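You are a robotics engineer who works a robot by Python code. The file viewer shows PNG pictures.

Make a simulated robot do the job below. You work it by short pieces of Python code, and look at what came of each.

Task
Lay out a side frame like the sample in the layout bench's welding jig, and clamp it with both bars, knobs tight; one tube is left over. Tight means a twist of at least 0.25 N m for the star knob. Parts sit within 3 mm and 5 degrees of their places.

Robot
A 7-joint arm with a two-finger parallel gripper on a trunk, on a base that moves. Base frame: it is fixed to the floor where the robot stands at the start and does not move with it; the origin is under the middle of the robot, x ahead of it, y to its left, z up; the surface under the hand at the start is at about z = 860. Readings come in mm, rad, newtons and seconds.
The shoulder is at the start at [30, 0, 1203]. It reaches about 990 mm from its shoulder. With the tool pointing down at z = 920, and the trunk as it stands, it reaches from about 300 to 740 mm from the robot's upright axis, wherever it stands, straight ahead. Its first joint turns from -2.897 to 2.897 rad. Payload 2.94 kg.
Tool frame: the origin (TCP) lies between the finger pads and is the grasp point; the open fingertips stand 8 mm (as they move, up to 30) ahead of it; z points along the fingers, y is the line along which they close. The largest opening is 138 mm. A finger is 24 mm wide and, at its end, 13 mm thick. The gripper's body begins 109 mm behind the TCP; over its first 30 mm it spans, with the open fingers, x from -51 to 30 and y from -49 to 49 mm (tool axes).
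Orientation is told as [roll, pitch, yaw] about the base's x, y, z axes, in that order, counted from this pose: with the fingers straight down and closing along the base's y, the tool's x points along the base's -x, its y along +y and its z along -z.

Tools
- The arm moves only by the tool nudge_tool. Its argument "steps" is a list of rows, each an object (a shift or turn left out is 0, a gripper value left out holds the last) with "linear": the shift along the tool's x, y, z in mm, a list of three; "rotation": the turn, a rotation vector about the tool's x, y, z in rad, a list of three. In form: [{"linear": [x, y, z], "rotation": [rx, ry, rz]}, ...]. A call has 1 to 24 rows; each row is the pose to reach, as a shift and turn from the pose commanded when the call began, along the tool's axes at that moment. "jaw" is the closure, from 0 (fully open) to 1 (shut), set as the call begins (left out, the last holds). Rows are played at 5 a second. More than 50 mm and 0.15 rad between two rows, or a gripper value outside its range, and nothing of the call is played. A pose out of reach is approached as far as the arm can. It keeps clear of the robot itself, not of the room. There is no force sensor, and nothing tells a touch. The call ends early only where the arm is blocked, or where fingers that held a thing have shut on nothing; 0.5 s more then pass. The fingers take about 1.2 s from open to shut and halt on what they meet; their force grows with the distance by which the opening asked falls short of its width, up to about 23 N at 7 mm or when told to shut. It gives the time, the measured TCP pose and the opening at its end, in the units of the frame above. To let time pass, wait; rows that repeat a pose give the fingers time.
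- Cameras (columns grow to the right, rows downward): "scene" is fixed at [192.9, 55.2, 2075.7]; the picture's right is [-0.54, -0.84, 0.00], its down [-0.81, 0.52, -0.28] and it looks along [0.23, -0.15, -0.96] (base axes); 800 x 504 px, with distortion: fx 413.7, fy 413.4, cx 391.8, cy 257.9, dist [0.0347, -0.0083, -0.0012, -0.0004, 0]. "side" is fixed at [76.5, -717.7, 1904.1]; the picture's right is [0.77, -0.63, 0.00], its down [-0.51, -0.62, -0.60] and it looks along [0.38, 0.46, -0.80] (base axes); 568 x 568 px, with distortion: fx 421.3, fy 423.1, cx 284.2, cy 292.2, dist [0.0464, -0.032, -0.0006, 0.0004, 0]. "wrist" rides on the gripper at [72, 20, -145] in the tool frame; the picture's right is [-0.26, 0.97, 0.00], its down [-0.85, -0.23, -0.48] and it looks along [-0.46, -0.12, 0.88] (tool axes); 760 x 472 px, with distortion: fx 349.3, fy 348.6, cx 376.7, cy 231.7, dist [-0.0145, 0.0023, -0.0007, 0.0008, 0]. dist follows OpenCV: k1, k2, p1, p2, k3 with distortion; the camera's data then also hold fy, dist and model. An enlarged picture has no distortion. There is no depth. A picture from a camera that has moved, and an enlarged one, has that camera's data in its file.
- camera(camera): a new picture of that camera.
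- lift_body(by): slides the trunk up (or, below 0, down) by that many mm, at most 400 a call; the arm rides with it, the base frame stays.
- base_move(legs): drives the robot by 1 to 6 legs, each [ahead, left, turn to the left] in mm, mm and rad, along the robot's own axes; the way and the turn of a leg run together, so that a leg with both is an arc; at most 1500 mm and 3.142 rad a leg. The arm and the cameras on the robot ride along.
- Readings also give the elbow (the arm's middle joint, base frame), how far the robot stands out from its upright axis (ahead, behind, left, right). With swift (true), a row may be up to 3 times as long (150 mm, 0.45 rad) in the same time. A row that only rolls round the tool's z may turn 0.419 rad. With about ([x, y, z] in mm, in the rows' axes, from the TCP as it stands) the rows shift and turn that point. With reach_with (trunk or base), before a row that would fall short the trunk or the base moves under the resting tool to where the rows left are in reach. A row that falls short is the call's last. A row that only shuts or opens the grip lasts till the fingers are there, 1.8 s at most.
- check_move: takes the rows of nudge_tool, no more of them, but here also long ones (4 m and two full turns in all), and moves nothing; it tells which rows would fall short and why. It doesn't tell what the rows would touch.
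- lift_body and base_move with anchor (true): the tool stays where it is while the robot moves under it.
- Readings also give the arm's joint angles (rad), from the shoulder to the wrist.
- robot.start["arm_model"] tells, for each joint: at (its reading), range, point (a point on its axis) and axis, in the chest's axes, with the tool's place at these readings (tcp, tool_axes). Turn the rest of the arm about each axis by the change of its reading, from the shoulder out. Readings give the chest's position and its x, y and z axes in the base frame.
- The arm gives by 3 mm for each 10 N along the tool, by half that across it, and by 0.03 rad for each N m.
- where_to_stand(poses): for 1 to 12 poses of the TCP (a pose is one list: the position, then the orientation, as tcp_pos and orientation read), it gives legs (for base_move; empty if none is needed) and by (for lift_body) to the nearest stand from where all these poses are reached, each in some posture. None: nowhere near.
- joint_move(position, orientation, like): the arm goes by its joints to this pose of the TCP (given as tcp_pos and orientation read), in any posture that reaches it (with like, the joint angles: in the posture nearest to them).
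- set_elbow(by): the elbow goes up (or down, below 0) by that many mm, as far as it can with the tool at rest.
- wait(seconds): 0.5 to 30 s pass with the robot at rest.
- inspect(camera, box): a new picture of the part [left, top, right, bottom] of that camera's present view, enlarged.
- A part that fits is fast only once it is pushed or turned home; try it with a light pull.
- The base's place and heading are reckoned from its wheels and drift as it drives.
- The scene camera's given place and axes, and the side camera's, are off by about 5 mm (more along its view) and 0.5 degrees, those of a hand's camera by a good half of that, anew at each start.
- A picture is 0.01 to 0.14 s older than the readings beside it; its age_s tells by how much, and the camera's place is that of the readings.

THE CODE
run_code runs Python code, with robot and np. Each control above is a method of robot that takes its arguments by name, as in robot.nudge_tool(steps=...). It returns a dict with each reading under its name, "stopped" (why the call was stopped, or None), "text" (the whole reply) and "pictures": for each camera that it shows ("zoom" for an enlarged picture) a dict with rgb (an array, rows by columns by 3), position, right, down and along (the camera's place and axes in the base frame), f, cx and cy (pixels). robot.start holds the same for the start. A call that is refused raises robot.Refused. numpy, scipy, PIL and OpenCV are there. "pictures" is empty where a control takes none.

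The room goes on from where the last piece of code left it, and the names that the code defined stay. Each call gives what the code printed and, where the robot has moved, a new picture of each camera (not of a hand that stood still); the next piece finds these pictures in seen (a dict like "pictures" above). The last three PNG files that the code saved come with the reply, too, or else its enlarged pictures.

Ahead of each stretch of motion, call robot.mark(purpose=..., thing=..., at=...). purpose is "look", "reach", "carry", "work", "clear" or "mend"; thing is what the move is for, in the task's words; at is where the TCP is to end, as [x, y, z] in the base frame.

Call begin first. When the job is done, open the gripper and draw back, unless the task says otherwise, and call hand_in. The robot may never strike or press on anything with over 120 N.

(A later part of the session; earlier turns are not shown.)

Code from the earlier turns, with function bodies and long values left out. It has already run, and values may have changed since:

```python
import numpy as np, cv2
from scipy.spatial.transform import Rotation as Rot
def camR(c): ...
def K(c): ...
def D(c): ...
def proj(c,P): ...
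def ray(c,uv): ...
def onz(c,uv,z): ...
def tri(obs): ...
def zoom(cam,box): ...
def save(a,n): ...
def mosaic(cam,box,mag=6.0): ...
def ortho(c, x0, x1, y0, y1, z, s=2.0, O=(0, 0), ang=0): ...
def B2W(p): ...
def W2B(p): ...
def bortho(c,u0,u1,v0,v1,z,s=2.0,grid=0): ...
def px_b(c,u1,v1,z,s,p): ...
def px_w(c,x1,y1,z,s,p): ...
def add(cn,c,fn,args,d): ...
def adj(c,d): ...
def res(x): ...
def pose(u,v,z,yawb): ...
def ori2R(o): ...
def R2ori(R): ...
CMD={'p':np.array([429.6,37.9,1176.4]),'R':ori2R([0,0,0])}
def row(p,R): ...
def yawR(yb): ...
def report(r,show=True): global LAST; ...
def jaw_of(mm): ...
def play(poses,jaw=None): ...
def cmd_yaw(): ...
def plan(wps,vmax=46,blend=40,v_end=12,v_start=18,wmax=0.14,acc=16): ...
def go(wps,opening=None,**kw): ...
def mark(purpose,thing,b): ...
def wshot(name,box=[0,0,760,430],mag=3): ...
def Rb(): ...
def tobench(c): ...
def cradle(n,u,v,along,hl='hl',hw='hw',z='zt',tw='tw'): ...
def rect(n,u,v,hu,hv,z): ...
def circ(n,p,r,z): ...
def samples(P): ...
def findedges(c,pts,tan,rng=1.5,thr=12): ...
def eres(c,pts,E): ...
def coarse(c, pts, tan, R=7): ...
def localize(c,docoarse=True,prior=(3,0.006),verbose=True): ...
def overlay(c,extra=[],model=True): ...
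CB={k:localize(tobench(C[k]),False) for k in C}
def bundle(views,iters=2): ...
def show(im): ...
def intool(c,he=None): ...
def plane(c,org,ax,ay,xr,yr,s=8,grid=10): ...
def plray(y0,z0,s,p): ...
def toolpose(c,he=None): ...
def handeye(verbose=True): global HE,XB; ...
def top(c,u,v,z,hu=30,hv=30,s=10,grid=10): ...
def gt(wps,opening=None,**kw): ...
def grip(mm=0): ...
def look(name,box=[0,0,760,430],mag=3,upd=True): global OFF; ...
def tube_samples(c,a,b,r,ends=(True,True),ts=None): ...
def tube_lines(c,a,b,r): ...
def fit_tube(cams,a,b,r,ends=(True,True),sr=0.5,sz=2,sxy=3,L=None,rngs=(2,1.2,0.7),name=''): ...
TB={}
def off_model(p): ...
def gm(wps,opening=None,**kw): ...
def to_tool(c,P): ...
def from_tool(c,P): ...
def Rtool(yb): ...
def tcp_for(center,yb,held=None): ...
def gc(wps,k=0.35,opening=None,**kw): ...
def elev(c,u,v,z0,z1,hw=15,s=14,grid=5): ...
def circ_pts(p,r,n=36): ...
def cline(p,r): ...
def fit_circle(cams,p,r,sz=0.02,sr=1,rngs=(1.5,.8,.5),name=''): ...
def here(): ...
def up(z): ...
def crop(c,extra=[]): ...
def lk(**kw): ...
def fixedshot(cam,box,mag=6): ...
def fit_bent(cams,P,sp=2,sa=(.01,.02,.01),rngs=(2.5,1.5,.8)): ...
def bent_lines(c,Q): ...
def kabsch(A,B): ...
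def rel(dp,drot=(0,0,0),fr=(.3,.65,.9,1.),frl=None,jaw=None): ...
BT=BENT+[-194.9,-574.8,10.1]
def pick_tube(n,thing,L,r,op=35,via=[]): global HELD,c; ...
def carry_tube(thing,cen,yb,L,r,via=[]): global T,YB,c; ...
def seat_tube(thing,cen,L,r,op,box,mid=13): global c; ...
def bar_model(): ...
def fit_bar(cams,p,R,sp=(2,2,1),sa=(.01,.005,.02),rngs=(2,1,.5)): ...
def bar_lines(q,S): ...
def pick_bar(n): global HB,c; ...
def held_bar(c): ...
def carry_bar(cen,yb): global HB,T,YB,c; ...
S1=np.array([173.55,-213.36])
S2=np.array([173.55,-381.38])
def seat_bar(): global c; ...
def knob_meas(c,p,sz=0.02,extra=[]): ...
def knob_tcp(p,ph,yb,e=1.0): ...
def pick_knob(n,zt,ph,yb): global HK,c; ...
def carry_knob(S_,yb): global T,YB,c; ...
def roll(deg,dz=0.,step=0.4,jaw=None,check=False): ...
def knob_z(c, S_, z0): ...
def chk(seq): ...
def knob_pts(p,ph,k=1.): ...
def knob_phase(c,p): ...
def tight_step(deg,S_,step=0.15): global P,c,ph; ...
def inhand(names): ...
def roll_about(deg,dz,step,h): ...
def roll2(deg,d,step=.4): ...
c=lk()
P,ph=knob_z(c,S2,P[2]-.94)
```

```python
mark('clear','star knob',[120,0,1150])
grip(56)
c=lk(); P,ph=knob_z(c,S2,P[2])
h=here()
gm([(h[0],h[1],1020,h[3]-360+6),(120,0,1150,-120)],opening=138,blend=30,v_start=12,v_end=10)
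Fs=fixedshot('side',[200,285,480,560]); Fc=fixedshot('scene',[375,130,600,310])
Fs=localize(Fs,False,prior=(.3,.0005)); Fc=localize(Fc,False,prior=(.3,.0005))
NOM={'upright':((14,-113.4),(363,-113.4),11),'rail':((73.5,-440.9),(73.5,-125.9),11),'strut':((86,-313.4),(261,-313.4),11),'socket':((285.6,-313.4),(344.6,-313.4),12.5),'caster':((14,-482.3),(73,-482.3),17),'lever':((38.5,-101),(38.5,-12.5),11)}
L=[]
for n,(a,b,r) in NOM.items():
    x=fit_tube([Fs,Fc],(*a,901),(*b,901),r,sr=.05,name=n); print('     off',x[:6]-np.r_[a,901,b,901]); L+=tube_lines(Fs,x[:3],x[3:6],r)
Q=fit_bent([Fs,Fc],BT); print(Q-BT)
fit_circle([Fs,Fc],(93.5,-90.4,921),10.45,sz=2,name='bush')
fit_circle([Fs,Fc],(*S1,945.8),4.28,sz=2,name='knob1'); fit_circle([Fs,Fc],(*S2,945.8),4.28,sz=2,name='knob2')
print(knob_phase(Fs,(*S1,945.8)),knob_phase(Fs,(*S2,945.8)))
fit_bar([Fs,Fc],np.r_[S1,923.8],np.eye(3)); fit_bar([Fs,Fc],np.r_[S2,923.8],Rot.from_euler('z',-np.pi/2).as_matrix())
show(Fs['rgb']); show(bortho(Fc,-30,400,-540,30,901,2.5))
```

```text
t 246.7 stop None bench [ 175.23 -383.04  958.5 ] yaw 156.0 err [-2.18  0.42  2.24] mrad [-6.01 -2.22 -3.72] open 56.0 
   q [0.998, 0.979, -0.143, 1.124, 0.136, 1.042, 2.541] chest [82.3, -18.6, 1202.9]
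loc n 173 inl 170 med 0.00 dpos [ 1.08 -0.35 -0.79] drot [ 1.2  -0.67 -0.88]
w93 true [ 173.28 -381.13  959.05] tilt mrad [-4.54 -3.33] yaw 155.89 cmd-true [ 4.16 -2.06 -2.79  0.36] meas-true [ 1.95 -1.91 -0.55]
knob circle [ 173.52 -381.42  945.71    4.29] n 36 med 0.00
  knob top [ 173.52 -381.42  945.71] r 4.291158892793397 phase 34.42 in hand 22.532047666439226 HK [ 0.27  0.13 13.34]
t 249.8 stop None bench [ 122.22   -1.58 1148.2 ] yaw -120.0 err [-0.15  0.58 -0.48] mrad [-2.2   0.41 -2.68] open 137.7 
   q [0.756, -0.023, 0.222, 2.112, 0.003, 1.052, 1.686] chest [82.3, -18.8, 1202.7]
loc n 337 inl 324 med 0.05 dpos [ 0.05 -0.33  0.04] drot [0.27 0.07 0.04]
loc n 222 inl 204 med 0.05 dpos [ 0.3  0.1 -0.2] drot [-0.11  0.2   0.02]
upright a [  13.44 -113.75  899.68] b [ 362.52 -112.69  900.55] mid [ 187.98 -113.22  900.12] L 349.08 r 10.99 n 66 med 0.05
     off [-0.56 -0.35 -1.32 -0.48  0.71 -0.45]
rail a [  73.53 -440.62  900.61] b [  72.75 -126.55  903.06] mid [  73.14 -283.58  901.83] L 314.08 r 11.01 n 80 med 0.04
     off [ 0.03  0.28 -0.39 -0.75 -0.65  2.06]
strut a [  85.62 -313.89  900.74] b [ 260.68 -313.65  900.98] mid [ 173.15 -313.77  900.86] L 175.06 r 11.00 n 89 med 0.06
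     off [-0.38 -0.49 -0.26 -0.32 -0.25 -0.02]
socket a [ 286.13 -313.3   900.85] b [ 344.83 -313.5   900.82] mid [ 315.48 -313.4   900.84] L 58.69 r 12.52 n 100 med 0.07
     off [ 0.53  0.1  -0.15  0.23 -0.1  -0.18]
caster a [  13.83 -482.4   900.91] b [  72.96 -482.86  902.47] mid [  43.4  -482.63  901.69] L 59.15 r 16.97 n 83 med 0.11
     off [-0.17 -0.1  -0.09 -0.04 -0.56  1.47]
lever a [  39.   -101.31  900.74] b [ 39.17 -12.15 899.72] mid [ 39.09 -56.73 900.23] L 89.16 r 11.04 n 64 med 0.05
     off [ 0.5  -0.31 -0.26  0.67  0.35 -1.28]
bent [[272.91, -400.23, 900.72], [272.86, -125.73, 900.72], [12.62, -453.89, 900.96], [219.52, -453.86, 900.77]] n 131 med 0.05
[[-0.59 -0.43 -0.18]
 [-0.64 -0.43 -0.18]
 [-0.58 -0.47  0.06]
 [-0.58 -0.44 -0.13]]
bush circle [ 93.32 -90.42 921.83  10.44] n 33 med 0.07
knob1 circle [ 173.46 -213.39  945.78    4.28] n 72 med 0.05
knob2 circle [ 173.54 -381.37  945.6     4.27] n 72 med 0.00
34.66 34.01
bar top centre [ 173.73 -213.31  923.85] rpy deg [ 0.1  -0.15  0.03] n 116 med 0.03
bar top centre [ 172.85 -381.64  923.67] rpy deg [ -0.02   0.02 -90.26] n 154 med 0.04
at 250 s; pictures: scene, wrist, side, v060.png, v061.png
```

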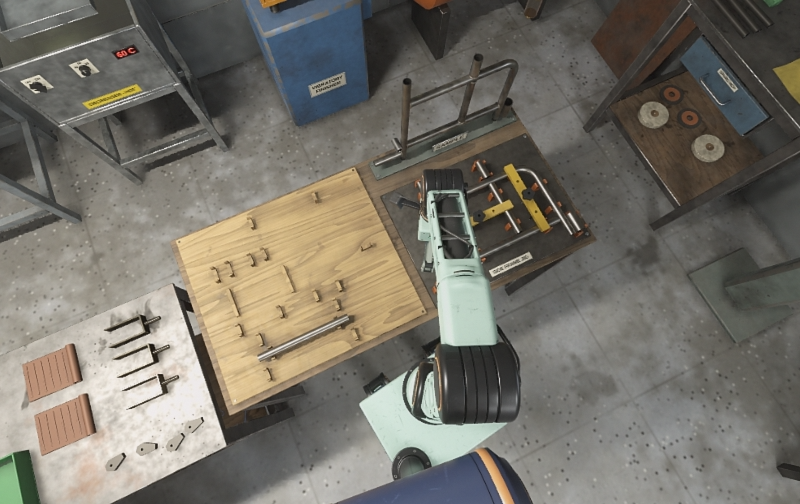

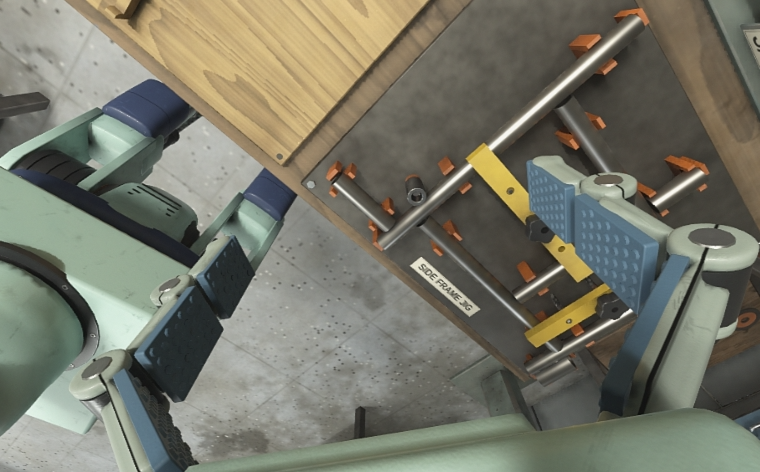

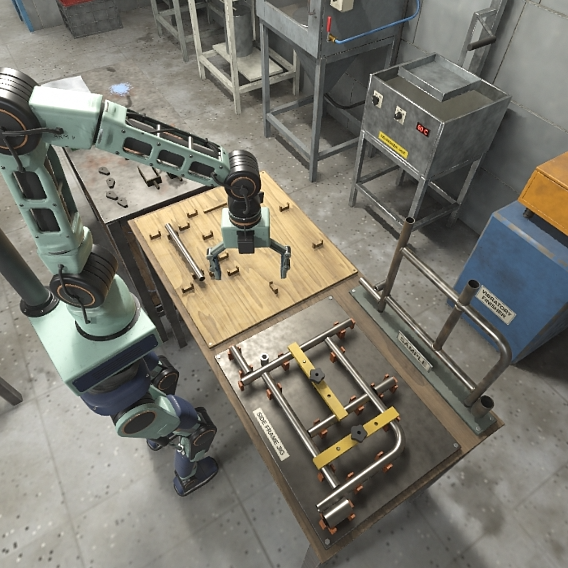

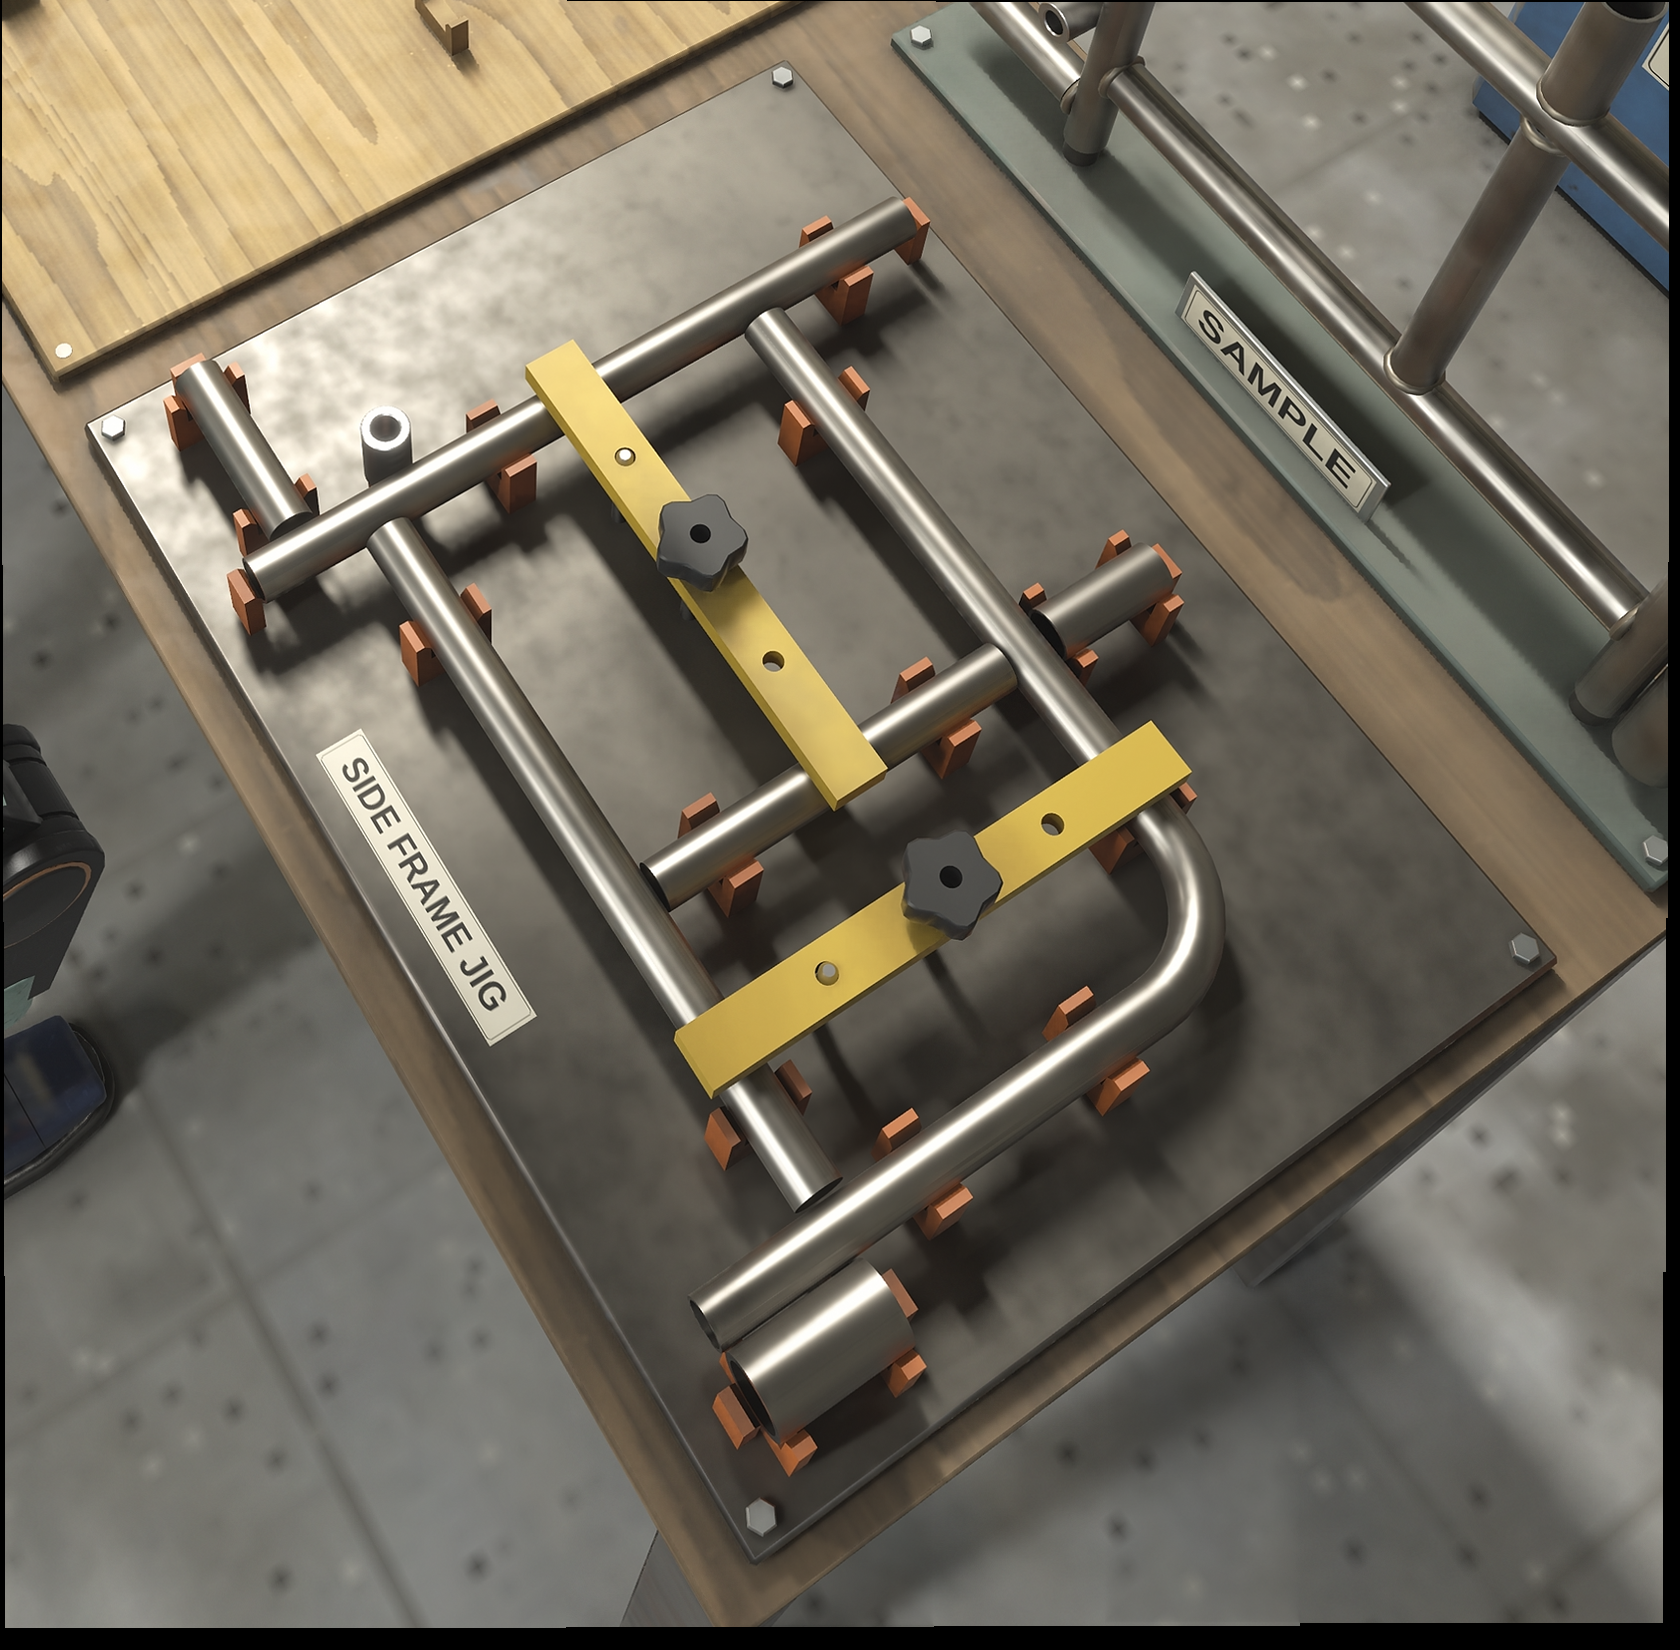

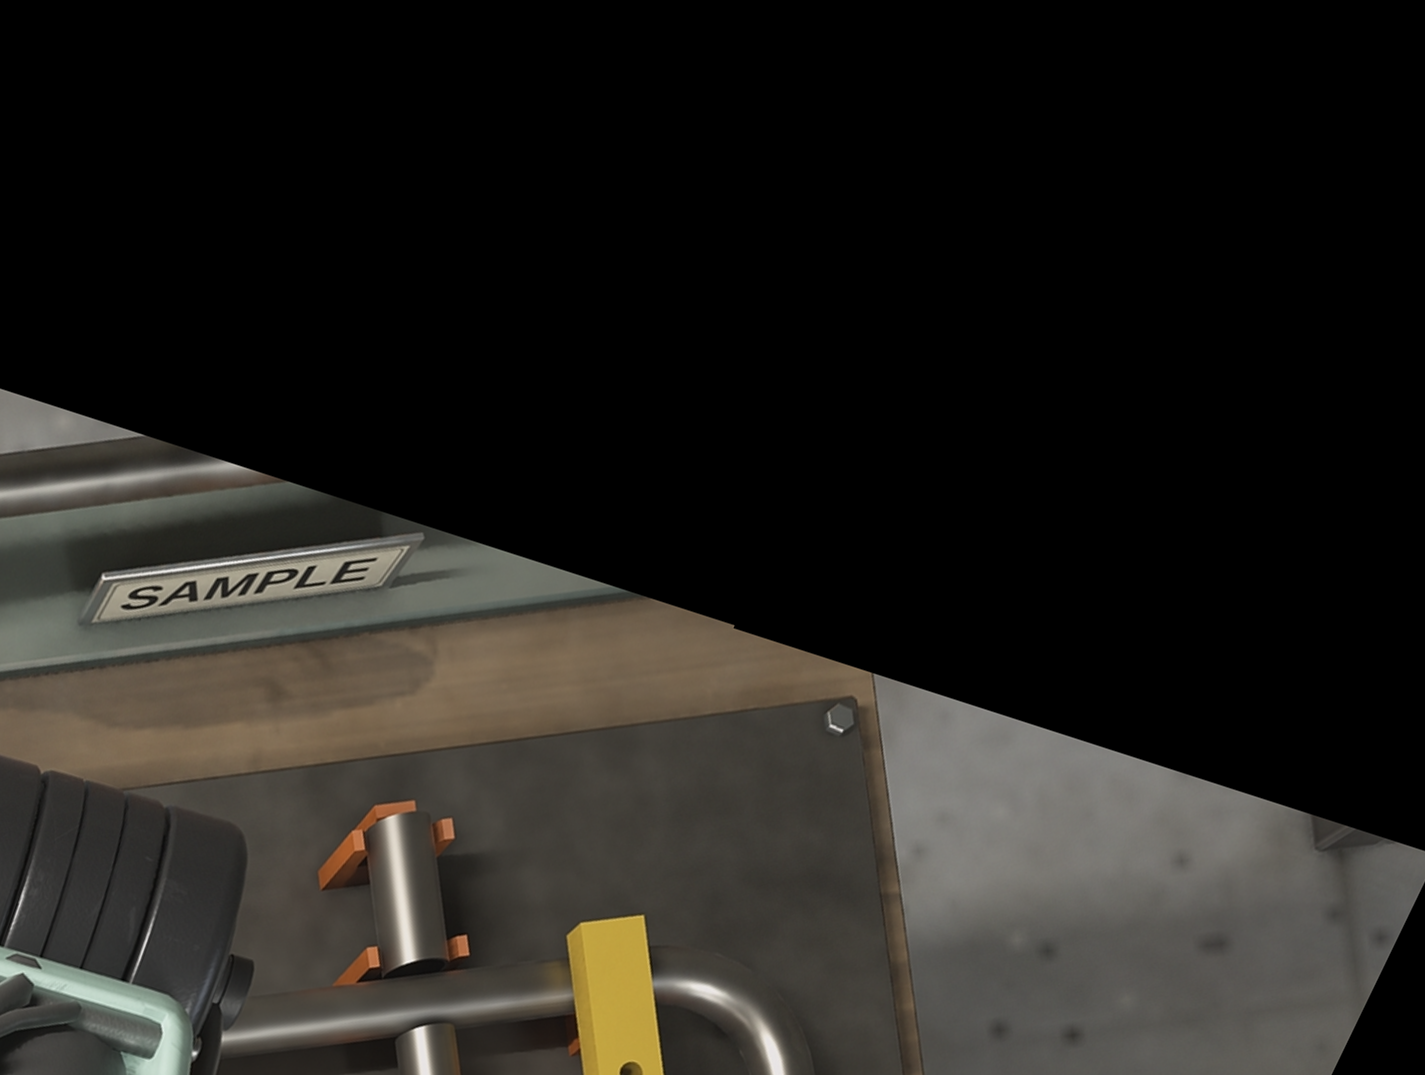

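```python
c=lk(mag=5)
for n,(a,b,r) in NOM.items():
    x=fit_tube([Fs,Fc,c,CB['w93']],(*a,901),(*b,901),r,sr=.05,name=n,rngs=(1.5,1,.6)); print('     off',x[:6]-np.r_[a,901,b,901])
fit_circle([Fs,c],(93.5,-90.4,921),10.45,sz=2,name='bush')
sp=fixedshot('side',[140,200,235,295]); sp2=fixedshot('scene',[240,300,373,384]); fit_tube([sp,sp2],TB['spare'][:3],TB['spare'][3:6],11,name='spare')
crop(c)
```

```text
loc n 248 inl 233 med 0.01 dpos [-0.16 -0.15 -0.94] drot [-0.61 -0.08  0.55]
w94 true [ 119.65    0.29 1148.62] tilt mrad [-2.88  0.32] yaw -120.02 cmd-true [ 2.79 -2.43  0.06  0.22] meas-true [ 2.56 -1.88 -0.42]
upright a [  13.37 -114.34  900.77] b [ 362.38 -112.79  900.86] mid [ 187.88 -113.56  900.81] L 349.01 r 10.98 n 121 med 0.06
     off [-0.63 -0.94 -0.23 -0.62  0.61 -0.14]
rail a [  73.49 -440.66  900.65] b [  73.21 -125.57  900.75] mid [  73.35 -283.12  900.7 ] L 315.08 r 11.00 n 148 med 0.05
     off [-0.01  0.24 -0.35 -0.29  0.33 -0.25]
strut a [  85.67 -313.85  900.64] b [ 260.71 -313.67  900.92] mid [ 173.19 -313.76  900.78] L 175.05 r 10.98 n 161 med 0.05
     off [-0.33 -0.45 -0.36 -0.29 -0.27 -0.08]
socket a [ 286.2  -313.31  900.86] b [ 344.83 -313.47  900.86] mid [ 315.52 -313.39  900.86] L 58.63 r 12.48 n 189 med 0.06
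     off [ 0.6   0.09 -0.14  0.23 -0.07 -0.14]
caster a [  13.77 -482.36  900.52] b [  72.92 -482.55  900.53] mid [  43.34 -482.46  900.52] L 59.14 r 17.14 n 168 med 0.10
     off [-0.23 -0.06 -0.48 -0.08 -0.25 -0.47]
lever a [  38.99 -101.2   900.78] b [ 38.92 -12.55 900.77] mid [ 38.96 -56.88 900.78] L 88.65 r 11.02 n 109 med 0.04
     off [ 0.49 -0.2  -0.22  0.42 -0.05 -0.23]
bush circle [ 93.36 -89.65 920.25  10.83] n 72 med 0.11
spare a [ 73.71 256.27 889.04] b [ 73.65 526.34 890.43] mid [ 73.68 391.31 889.74] L 270.08 r 11.01 n 98 med 0.08
at 250 s; pictures: none, as the robot has not moved
```

Request:
hand_in()

```text
Handed in.
```

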